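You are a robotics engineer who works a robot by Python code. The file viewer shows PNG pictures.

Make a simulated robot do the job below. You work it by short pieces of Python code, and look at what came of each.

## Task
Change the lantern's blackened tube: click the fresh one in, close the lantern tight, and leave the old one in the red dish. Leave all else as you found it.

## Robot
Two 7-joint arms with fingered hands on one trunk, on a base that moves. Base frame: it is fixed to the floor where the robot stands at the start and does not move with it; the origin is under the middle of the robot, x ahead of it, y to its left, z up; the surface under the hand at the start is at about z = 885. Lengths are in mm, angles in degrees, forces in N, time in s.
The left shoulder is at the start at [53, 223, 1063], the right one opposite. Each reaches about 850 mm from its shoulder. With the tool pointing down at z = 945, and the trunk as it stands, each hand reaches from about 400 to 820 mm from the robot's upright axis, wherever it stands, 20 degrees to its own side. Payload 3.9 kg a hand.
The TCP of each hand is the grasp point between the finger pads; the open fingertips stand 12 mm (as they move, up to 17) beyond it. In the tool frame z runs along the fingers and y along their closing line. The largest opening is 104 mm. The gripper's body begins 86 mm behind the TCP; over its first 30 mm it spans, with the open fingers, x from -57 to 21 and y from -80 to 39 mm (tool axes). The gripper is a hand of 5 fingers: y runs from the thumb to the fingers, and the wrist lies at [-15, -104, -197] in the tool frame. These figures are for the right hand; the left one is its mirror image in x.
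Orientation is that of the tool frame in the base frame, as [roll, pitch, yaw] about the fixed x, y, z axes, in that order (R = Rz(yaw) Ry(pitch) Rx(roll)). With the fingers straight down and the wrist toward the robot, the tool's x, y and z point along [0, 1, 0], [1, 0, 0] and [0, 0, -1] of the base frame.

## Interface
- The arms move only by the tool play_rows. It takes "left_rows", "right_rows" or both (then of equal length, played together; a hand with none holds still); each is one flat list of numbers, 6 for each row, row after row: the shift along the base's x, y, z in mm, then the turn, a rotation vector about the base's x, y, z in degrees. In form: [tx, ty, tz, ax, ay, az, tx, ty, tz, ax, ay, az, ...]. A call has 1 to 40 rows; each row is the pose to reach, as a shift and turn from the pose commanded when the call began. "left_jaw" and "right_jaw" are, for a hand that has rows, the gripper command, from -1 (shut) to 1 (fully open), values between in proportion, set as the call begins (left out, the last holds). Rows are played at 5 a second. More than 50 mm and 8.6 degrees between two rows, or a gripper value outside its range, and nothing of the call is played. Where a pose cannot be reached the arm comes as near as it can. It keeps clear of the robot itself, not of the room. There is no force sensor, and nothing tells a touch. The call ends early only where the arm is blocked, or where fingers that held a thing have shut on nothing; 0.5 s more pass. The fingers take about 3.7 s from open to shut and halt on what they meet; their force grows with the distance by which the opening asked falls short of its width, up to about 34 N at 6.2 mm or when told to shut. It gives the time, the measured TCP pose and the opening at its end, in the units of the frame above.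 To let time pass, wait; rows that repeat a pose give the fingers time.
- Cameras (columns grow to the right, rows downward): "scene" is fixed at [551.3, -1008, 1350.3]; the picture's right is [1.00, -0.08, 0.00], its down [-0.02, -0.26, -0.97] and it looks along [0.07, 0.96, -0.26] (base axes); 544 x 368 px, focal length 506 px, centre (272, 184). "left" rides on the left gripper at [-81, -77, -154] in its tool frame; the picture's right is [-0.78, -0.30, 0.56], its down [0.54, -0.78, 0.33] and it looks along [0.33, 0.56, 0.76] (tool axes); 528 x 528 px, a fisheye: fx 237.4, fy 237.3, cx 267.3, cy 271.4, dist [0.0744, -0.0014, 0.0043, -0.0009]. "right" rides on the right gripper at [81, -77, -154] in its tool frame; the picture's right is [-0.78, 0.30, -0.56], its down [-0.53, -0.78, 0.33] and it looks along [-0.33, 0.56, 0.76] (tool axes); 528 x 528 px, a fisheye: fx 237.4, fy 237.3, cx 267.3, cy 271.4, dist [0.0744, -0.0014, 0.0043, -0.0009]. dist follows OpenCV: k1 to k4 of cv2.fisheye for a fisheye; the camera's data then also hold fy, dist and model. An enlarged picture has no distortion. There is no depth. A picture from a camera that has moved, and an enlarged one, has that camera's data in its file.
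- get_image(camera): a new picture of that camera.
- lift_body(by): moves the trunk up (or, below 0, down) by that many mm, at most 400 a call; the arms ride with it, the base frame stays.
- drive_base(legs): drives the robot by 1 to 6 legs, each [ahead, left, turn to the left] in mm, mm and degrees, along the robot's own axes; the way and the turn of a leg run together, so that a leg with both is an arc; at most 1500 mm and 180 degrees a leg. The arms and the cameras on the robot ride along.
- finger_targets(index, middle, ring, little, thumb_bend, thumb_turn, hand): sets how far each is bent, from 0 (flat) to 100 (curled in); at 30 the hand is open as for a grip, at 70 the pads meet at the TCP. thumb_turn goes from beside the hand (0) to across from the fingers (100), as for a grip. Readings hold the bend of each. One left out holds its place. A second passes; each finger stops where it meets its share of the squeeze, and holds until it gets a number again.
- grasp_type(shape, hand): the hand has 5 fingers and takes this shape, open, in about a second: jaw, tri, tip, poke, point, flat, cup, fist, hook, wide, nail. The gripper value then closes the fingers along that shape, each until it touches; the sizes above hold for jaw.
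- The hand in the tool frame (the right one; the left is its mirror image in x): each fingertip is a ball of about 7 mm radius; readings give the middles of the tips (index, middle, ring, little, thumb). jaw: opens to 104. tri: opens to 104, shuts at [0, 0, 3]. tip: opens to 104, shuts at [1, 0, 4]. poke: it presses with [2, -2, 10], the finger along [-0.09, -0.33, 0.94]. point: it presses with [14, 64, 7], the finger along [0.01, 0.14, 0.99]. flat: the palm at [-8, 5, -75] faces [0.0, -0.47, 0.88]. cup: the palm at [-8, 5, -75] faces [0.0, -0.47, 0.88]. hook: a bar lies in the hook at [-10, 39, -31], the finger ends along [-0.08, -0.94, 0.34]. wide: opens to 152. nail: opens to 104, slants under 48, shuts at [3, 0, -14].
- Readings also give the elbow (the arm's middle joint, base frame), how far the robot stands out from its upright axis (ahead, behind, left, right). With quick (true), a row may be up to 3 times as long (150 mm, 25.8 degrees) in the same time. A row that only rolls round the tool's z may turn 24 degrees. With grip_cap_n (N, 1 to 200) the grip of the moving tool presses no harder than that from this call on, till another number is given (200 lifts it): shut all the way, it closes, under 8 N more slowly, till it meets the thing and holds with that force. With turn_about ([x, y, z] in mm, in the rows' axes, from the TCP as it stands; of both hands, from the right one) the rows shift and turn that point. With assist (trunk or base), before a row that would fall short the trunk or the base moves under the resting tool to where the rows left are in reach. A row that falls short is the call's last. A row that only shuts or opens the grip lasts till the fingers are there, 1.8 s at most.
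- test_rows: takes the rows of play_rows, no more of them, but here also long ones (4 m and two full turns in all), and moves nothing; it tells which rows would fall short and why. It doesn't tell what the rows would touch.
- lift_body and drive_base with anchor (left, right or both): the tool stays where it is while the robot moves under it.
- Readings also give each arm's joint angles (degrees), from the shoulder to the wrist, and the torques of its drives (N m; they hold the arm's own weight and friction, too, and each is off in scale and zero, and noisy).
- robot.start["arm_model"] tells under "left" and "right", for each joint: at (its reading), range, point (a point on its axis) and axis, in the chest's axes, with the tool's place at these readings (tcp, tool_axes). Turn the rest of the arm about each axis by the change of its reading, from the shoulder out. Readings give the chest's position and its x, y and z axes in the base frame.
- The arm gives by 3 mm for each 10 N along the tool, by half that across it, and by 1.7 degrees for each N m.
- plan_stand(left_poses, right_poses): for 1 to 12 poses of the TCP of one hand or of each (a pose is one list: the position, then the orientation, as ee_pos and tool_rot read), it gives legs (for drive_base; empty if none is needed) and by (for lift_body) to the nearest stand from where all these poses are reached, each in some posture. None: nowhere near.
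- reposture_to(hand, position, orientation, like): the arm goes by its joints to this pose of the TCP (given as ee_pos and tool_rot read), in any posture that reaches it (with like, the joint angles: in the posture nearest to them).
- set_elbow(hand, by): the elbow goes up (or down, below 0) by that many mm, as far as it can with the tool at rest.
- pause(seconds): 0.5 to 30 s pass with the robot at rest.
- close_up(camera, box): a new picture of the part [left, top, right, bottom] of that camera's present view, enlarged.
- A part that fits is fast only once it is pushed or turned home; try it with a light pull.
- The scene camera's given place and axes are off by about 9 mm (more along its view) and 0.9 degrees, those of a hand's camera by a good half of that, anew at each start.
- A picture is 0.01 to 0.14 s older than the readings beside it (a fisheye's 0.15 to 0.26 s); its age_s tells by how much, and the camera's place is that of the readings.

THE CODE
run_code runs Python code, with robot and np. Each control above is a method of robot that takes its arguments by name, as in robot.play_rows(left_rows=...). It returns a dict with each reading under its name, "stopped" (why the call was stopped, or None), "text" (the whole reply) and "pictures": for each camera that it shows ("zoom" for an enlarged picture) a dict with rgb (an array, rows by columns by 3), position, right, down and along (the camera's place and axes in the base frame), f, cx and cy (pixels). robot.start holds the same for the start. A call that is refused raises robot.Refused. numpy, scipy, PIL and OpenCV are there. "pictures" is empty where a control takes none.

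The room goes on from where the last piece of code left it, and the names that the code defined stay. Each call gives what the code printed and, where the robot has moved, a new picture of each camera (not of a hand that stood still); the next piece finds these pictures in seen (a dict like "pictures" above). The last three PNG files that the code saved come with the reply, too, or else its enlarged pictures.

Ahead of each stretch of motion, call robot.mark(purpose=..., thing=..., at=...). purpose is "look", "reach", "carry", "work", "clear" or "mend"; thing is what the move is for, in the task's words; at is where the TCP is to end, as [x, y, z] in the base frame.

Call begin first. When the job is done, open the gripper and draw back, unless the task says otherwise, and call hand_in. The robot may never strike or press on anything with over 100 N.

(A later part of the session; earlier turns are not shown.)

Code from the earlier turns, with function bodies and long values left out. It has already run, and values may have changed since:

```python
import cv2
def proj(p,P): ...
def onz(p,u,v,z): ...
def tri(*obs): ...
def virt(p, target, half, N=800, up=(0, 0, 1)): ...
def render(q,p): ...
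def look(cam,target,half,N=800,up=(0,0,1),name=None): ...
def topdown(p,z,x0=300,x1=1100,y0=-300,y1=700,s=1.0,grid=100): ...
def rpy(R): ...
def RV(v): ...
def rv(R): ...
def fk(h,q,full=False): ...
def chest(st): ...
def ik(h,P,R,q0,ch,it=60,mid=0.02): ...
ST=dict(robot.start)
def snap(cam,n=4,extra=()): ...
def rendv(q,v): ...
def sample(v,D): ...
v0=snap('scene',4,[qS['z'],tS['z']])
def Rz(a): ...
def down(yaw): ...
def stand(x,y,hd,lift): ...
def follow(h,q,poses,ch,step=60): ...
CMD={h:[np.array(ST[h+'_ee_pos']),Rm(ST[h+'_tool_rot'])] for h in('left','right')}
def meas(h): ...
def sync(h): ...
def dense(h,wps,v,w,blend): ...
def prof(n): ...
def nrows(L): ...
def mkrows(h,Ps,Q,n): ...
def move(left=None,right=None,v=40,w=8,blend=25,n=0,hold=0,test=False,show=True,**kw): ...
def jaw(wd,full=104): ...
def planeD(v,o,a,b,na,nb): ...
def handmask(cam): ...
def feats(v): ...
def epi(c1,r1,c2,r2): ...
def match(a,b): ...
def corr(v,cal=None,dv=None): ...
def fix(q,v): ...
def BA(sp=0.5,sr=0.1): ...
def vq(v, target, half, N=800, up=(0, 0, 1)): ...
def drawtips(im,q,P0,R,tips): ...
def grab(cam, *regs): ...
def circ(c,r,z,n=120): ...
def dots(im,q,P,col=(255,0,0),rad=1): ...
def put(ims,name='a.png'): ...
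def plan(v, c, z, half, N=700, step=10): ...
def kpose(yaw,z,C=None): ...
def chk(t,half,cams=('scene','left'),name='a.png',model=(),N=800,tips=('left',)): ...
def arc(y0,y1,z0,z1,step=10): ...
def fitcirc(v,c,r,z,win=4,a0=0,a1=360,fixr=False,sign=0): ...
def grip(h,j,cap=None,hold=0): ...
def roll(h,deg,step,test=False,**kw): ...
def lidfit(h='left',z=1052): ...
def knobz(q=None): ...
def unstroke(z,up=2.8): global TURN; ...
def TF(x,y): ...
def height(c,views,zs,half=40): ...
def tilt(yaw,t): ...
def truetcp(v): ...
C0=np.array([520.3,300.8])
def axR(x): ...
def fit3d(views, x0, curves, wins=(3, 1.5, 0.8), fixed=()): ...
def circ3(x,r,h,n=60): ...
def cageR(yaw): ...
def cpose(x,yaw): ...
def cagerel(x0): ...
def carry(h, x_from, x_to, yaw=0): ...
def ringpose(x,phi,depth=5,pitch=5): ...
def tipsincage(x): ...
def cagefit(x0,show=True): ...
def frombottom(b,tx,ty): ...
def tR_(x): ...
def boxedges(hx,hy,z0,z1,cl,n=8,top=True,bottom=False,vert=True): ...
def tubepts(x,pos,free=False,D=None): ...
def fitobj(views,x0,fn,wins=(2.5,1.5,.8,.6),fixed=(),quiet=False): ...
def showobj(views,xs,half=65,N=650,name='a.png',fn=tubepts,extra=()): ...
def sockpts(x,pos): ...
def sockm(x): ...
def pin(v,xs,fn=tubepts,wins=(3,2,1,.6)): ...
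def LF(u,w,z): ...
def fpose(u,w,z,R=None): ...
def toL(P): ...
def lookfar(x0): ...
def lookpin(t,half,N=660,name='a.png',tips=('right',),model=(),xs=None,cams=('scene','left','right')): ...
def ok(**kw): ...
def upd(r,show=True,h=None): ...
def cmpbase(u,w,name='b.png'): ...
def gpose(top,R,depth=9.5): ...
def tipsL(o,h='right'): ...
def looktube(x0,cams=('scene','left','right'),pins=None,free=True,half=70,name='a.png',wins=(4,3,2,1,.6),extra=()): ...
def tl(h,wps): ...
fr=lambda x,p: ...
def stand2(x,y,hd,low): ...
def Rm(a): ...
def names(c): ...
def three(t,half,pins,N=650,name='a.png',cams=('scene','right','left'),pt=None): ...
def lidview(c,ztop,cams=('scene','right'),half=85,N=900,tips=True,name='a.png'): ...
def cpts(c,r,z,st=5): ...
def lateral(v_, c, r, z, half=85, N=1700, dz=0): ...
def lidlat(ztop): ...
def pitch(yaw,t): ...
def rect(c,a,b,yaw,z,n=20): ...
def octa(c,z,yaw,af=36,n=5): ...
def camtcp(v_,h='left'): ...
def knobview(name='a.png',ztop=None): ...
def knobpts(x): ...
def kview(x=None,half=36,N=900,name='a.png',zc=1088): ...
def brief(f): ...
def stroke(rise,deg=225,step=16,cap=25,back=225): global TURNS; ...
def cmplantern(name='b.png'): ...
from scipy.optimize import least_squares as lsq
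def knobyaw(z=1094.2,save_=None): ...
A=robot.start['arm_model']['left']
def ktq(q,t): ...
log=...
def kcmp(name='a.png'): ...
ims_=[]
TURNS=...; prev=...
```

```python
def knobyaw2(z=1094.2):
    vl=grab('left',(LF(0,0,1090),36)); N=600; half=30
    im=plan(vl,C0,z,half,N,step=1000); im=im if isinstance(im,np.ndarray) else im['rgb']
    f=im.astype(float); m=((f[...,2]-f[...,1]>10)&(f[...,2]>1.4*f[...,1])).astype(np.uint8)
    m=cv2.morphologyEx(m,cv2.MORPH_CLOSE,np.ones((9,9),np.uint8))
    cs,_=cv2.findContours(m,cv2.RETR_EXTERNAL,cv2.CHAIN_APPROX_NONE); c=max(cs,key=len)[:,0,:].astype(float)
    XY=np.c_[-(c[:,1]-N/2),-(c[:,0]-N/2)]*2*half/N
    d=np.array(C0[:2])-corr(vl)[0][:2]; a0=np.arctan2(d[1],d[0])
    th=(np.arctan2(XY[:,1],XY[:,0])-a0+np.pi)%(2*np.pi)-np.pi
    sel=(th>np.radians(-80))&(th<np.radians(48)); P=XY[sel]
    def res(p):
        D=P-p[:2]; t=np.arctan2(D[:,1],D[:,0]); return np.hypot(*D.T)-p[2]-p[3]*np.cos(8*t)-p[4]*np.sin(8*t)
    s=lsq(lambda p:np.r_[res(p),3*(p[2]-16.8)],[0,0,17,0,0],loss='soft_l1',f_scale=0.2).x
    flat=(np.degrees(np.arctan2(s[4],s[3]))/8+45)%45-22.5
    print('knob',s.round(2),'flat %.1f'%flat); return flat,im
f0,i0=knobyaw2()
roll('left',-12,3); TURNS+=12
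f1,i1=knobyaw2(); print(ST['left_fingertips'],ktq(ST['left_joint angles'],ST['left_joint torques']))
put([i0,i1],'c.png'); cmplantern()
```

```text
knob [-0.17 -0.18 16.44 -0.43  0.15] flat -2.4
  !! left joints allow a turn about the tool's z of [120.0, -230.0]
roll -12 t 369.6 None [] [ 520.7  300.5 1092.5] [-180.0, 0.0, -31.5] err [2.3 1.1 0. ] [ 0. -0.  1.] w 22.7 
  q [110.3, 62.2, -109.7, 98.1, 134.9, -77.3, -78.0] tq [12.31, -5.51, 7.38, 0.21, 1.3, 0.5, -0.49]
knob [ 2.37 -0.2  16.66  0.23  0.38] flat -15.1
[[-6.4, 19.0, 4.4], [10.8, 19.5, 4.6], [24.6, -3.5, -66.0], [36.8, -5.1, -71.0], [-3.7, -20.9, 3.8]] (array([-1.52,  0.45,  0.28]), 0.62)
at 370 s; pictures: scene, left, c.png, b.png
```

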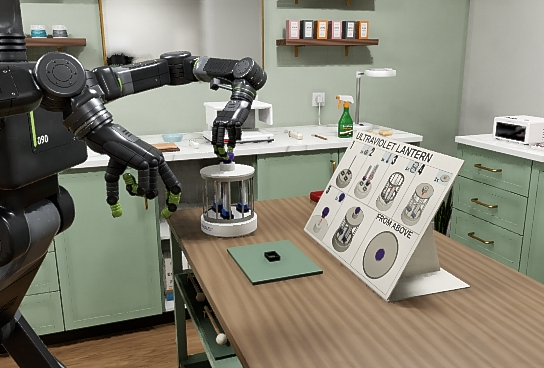

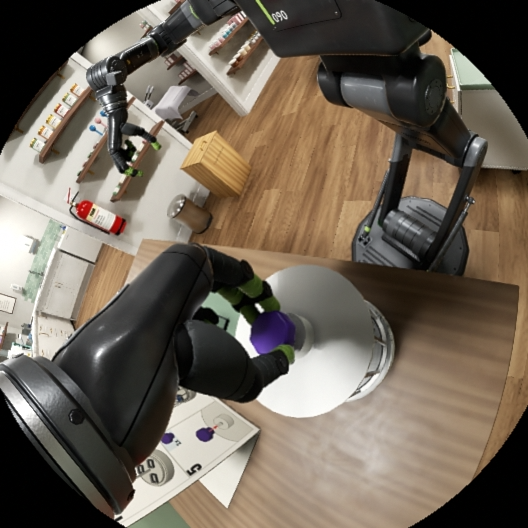

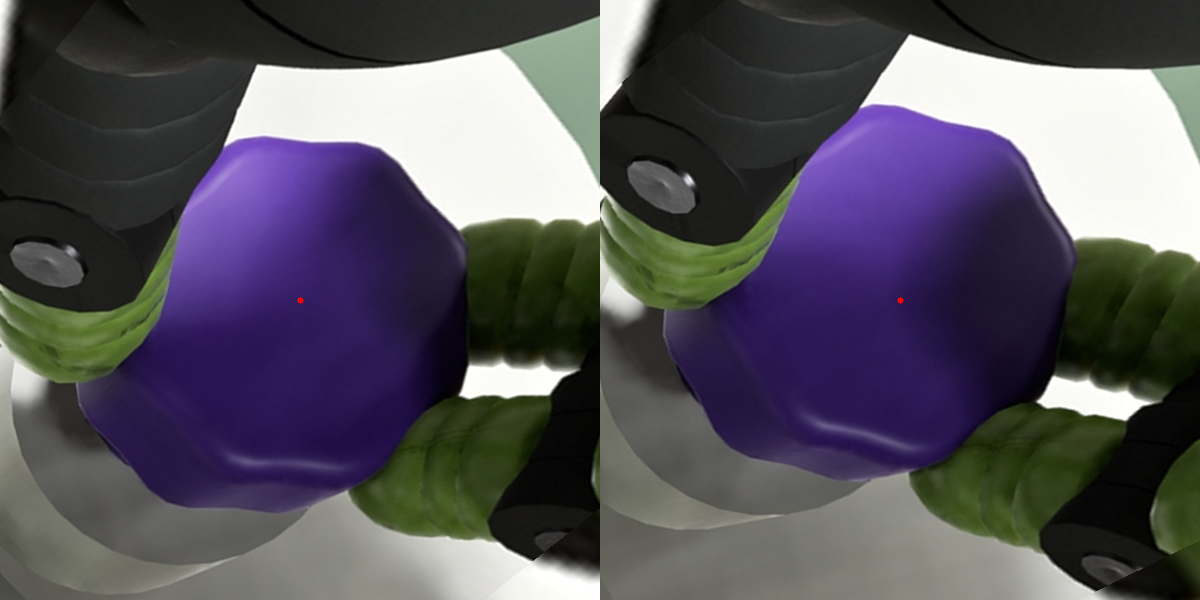

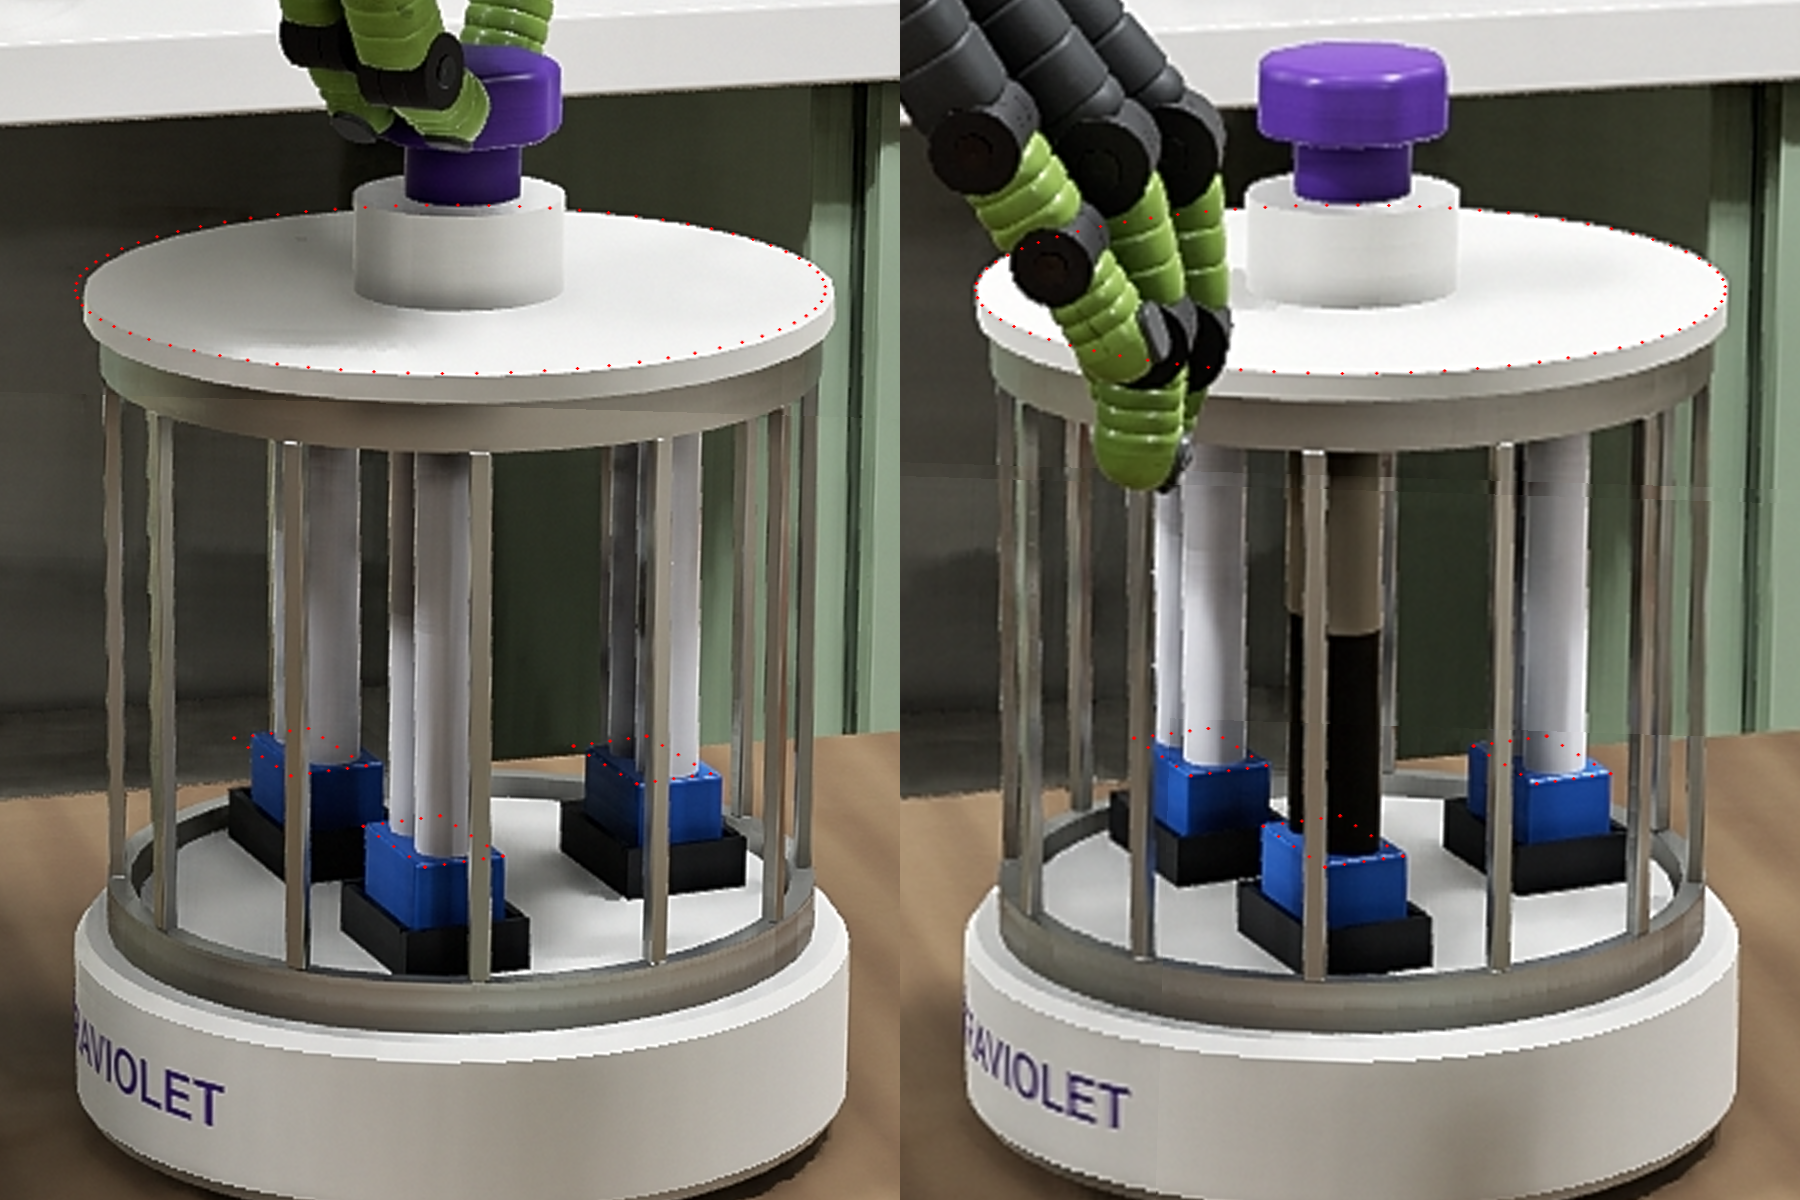

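```python
LPARK=np.array([440,470,1150.])
robot.mark(purpose='clear',thing='lantern knob',at=[float(a) for a in LPARK])
grip('left',jaw(60),hold=3)
assert ST['left_width']>48
P_=CMD['left'][0].copy(); R_=CMD['left'][1].copy()
kw=dict(left=[(P_+[0,0,45],R_),(LPARK,down(25))],v=24,w=7,blend=12,left_jaw=1)
ok(**kw); move(hold=1,**kw)
cmplantern(); kcmp()
vl=grab('left',(np.array([850,504,900.]),115),(LF(0,0,1000),125))
put([vq(vl,np.array([850,504,900.]),110,800)['rgb'],vq(vl,LF(0,0,1000),120,800)['rgb']],'c.png')
```

```text
!! left joints allow a turn about the tool's z of [120.0, -230.0]
rows 1 t 371.6 stopped None
left [ 519.7  300.5 1091.7] [179.9, 0.0, -32.3] err [ 1.3  1.1 -0.8] [-0.08  0.05  0.2 ] w 59.7 
  q [110.1, 61.9, -109.6, 97.9, 135.1, -77.7, -78.7] tq [12.88, -3.37, 6.53, -0.65, 0.65, 0.2, -0.08] 
  tips [[-8.0, 36.3, 3.5], [9.4, 37.1, 3.9], [24.9, -7.5, -54.9], [36.3, -7.7, -61.9], [0.5, -37.8, 3.1]] [47.0, 47.0, 95.0, 96.0, 47.0, 99.0]
12 rows: every row is in reach
left fingertips at the last pose, as now bent (base frame): [[451.0, 433.0, 1146.0], [466.0, 440.0, 1146.0], [462.0, 487.0, 1205.0], [472.0, 492.0, 1212.0], [426.0, 504.0, 1147.0]]
  !! left joints allow a turn about the tool's z of [120.0, -80.0]
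rows 12 t 375.2 stopped None
left [ 441.3  471.  1151.4] [179.8, 0.1, 25.1] err [1.3 1.  1.4] [-0.22  0.01  0.1 ] w 98.3 
  q [131.5, 106.6, -102.5, 120.0, 114.2, -87.5, -29.6] tq [2.64, -9.32, 5.35, -0.03, 0.29, 0.77, 0.01] 
  tips [[-8.9, 58.8, 3.2], [9.6, 59.5, 3.8], [24.9, -7.5, -54.9], [36.3, -7.7, -61.9], [0.7, -60.0, 1.1]] [30.0, 30.0, 95.0, 96.0, 34.0, 97.0]
at 375 s; pictures: scene, left, b.png, a.png, c.png
```

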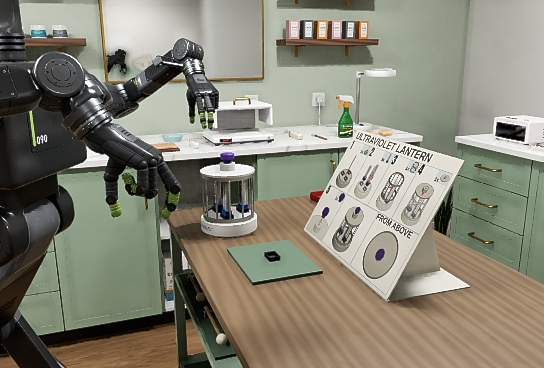

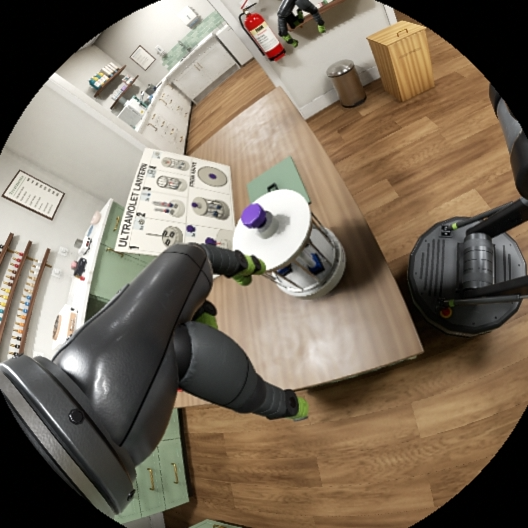

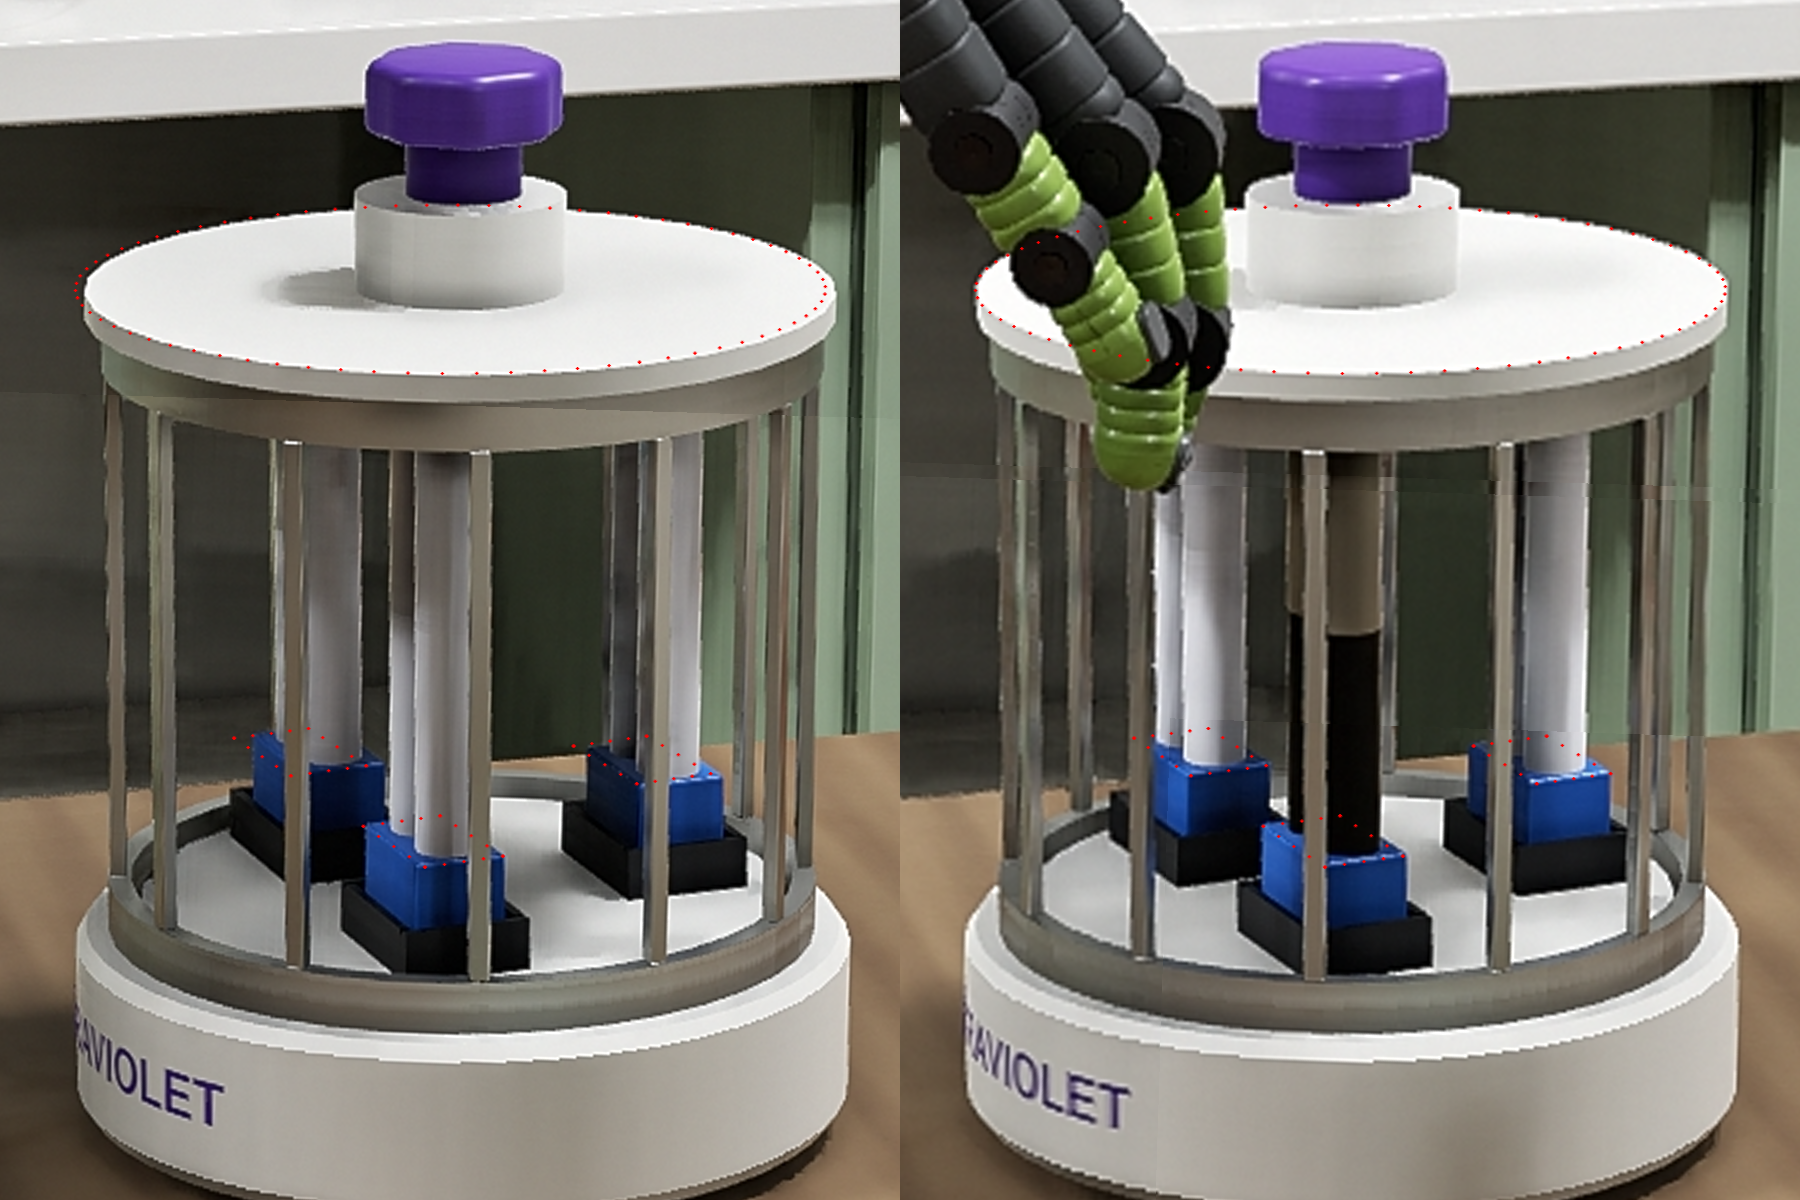

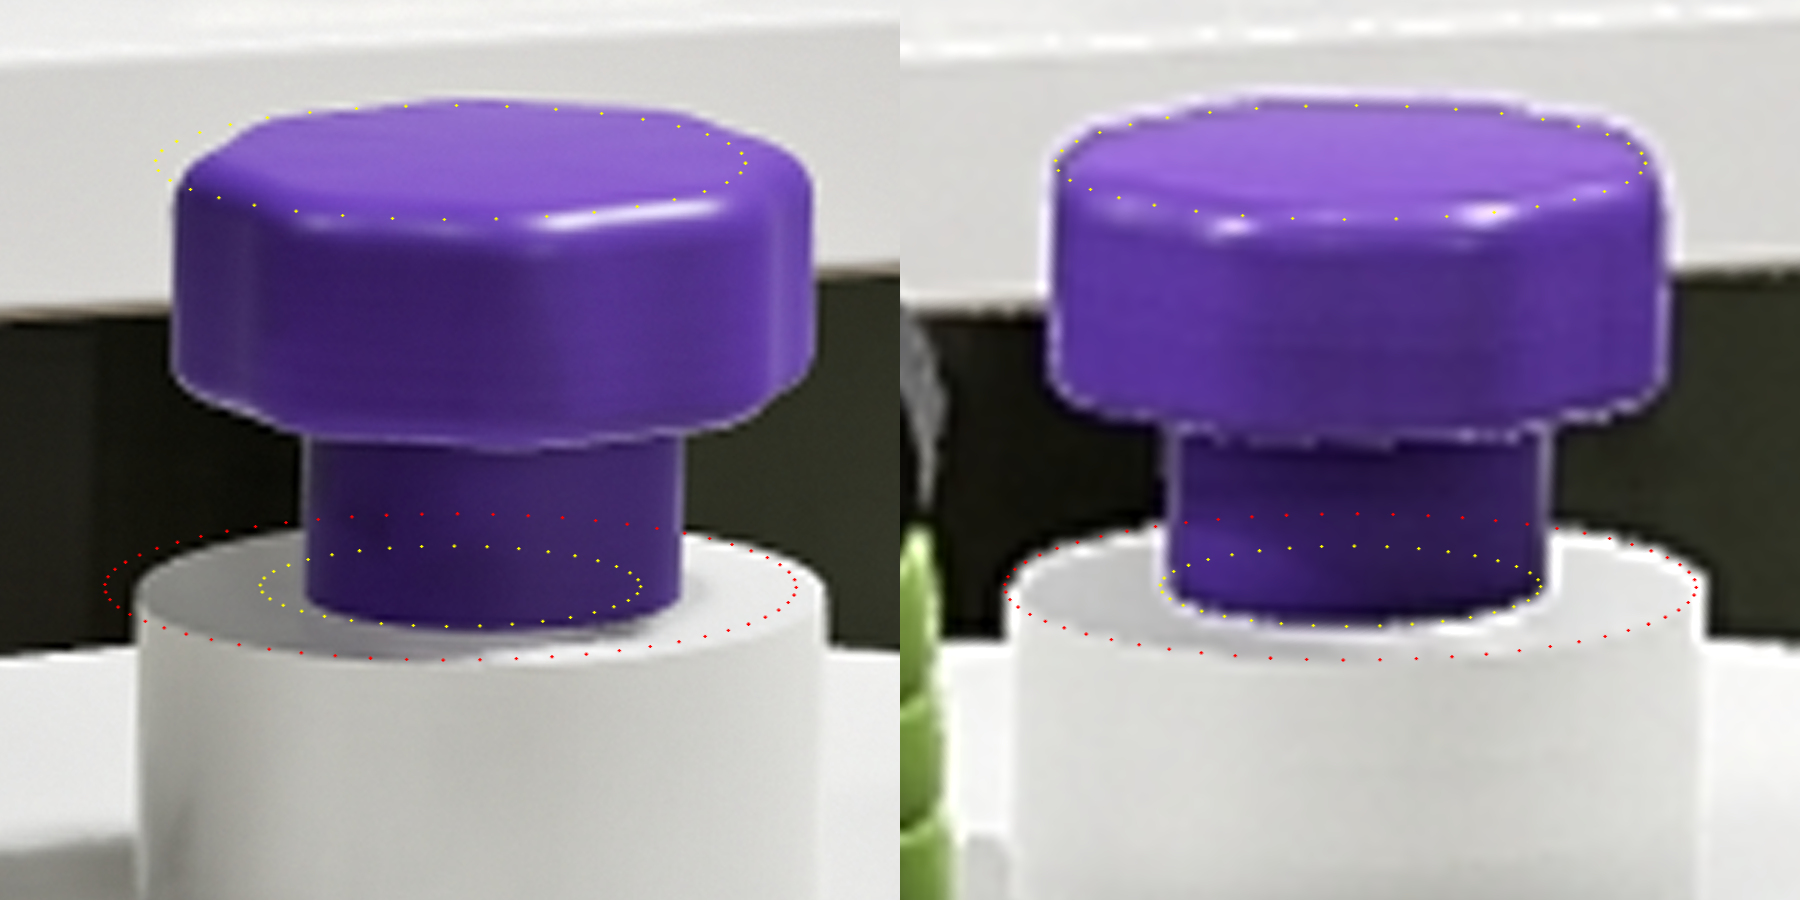

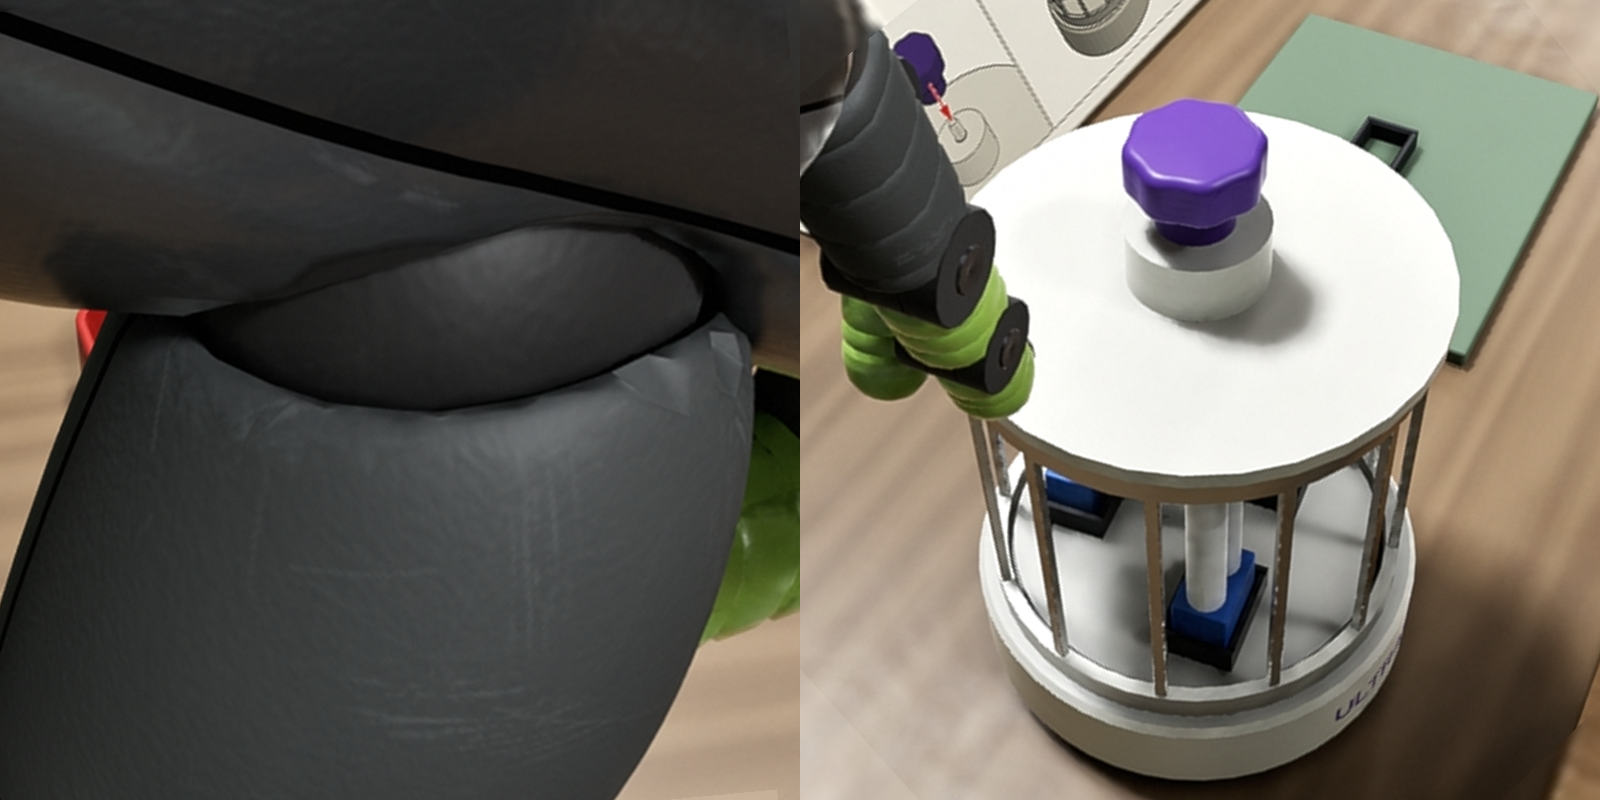

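Request:
hand_in()

```text
Handed in.
```

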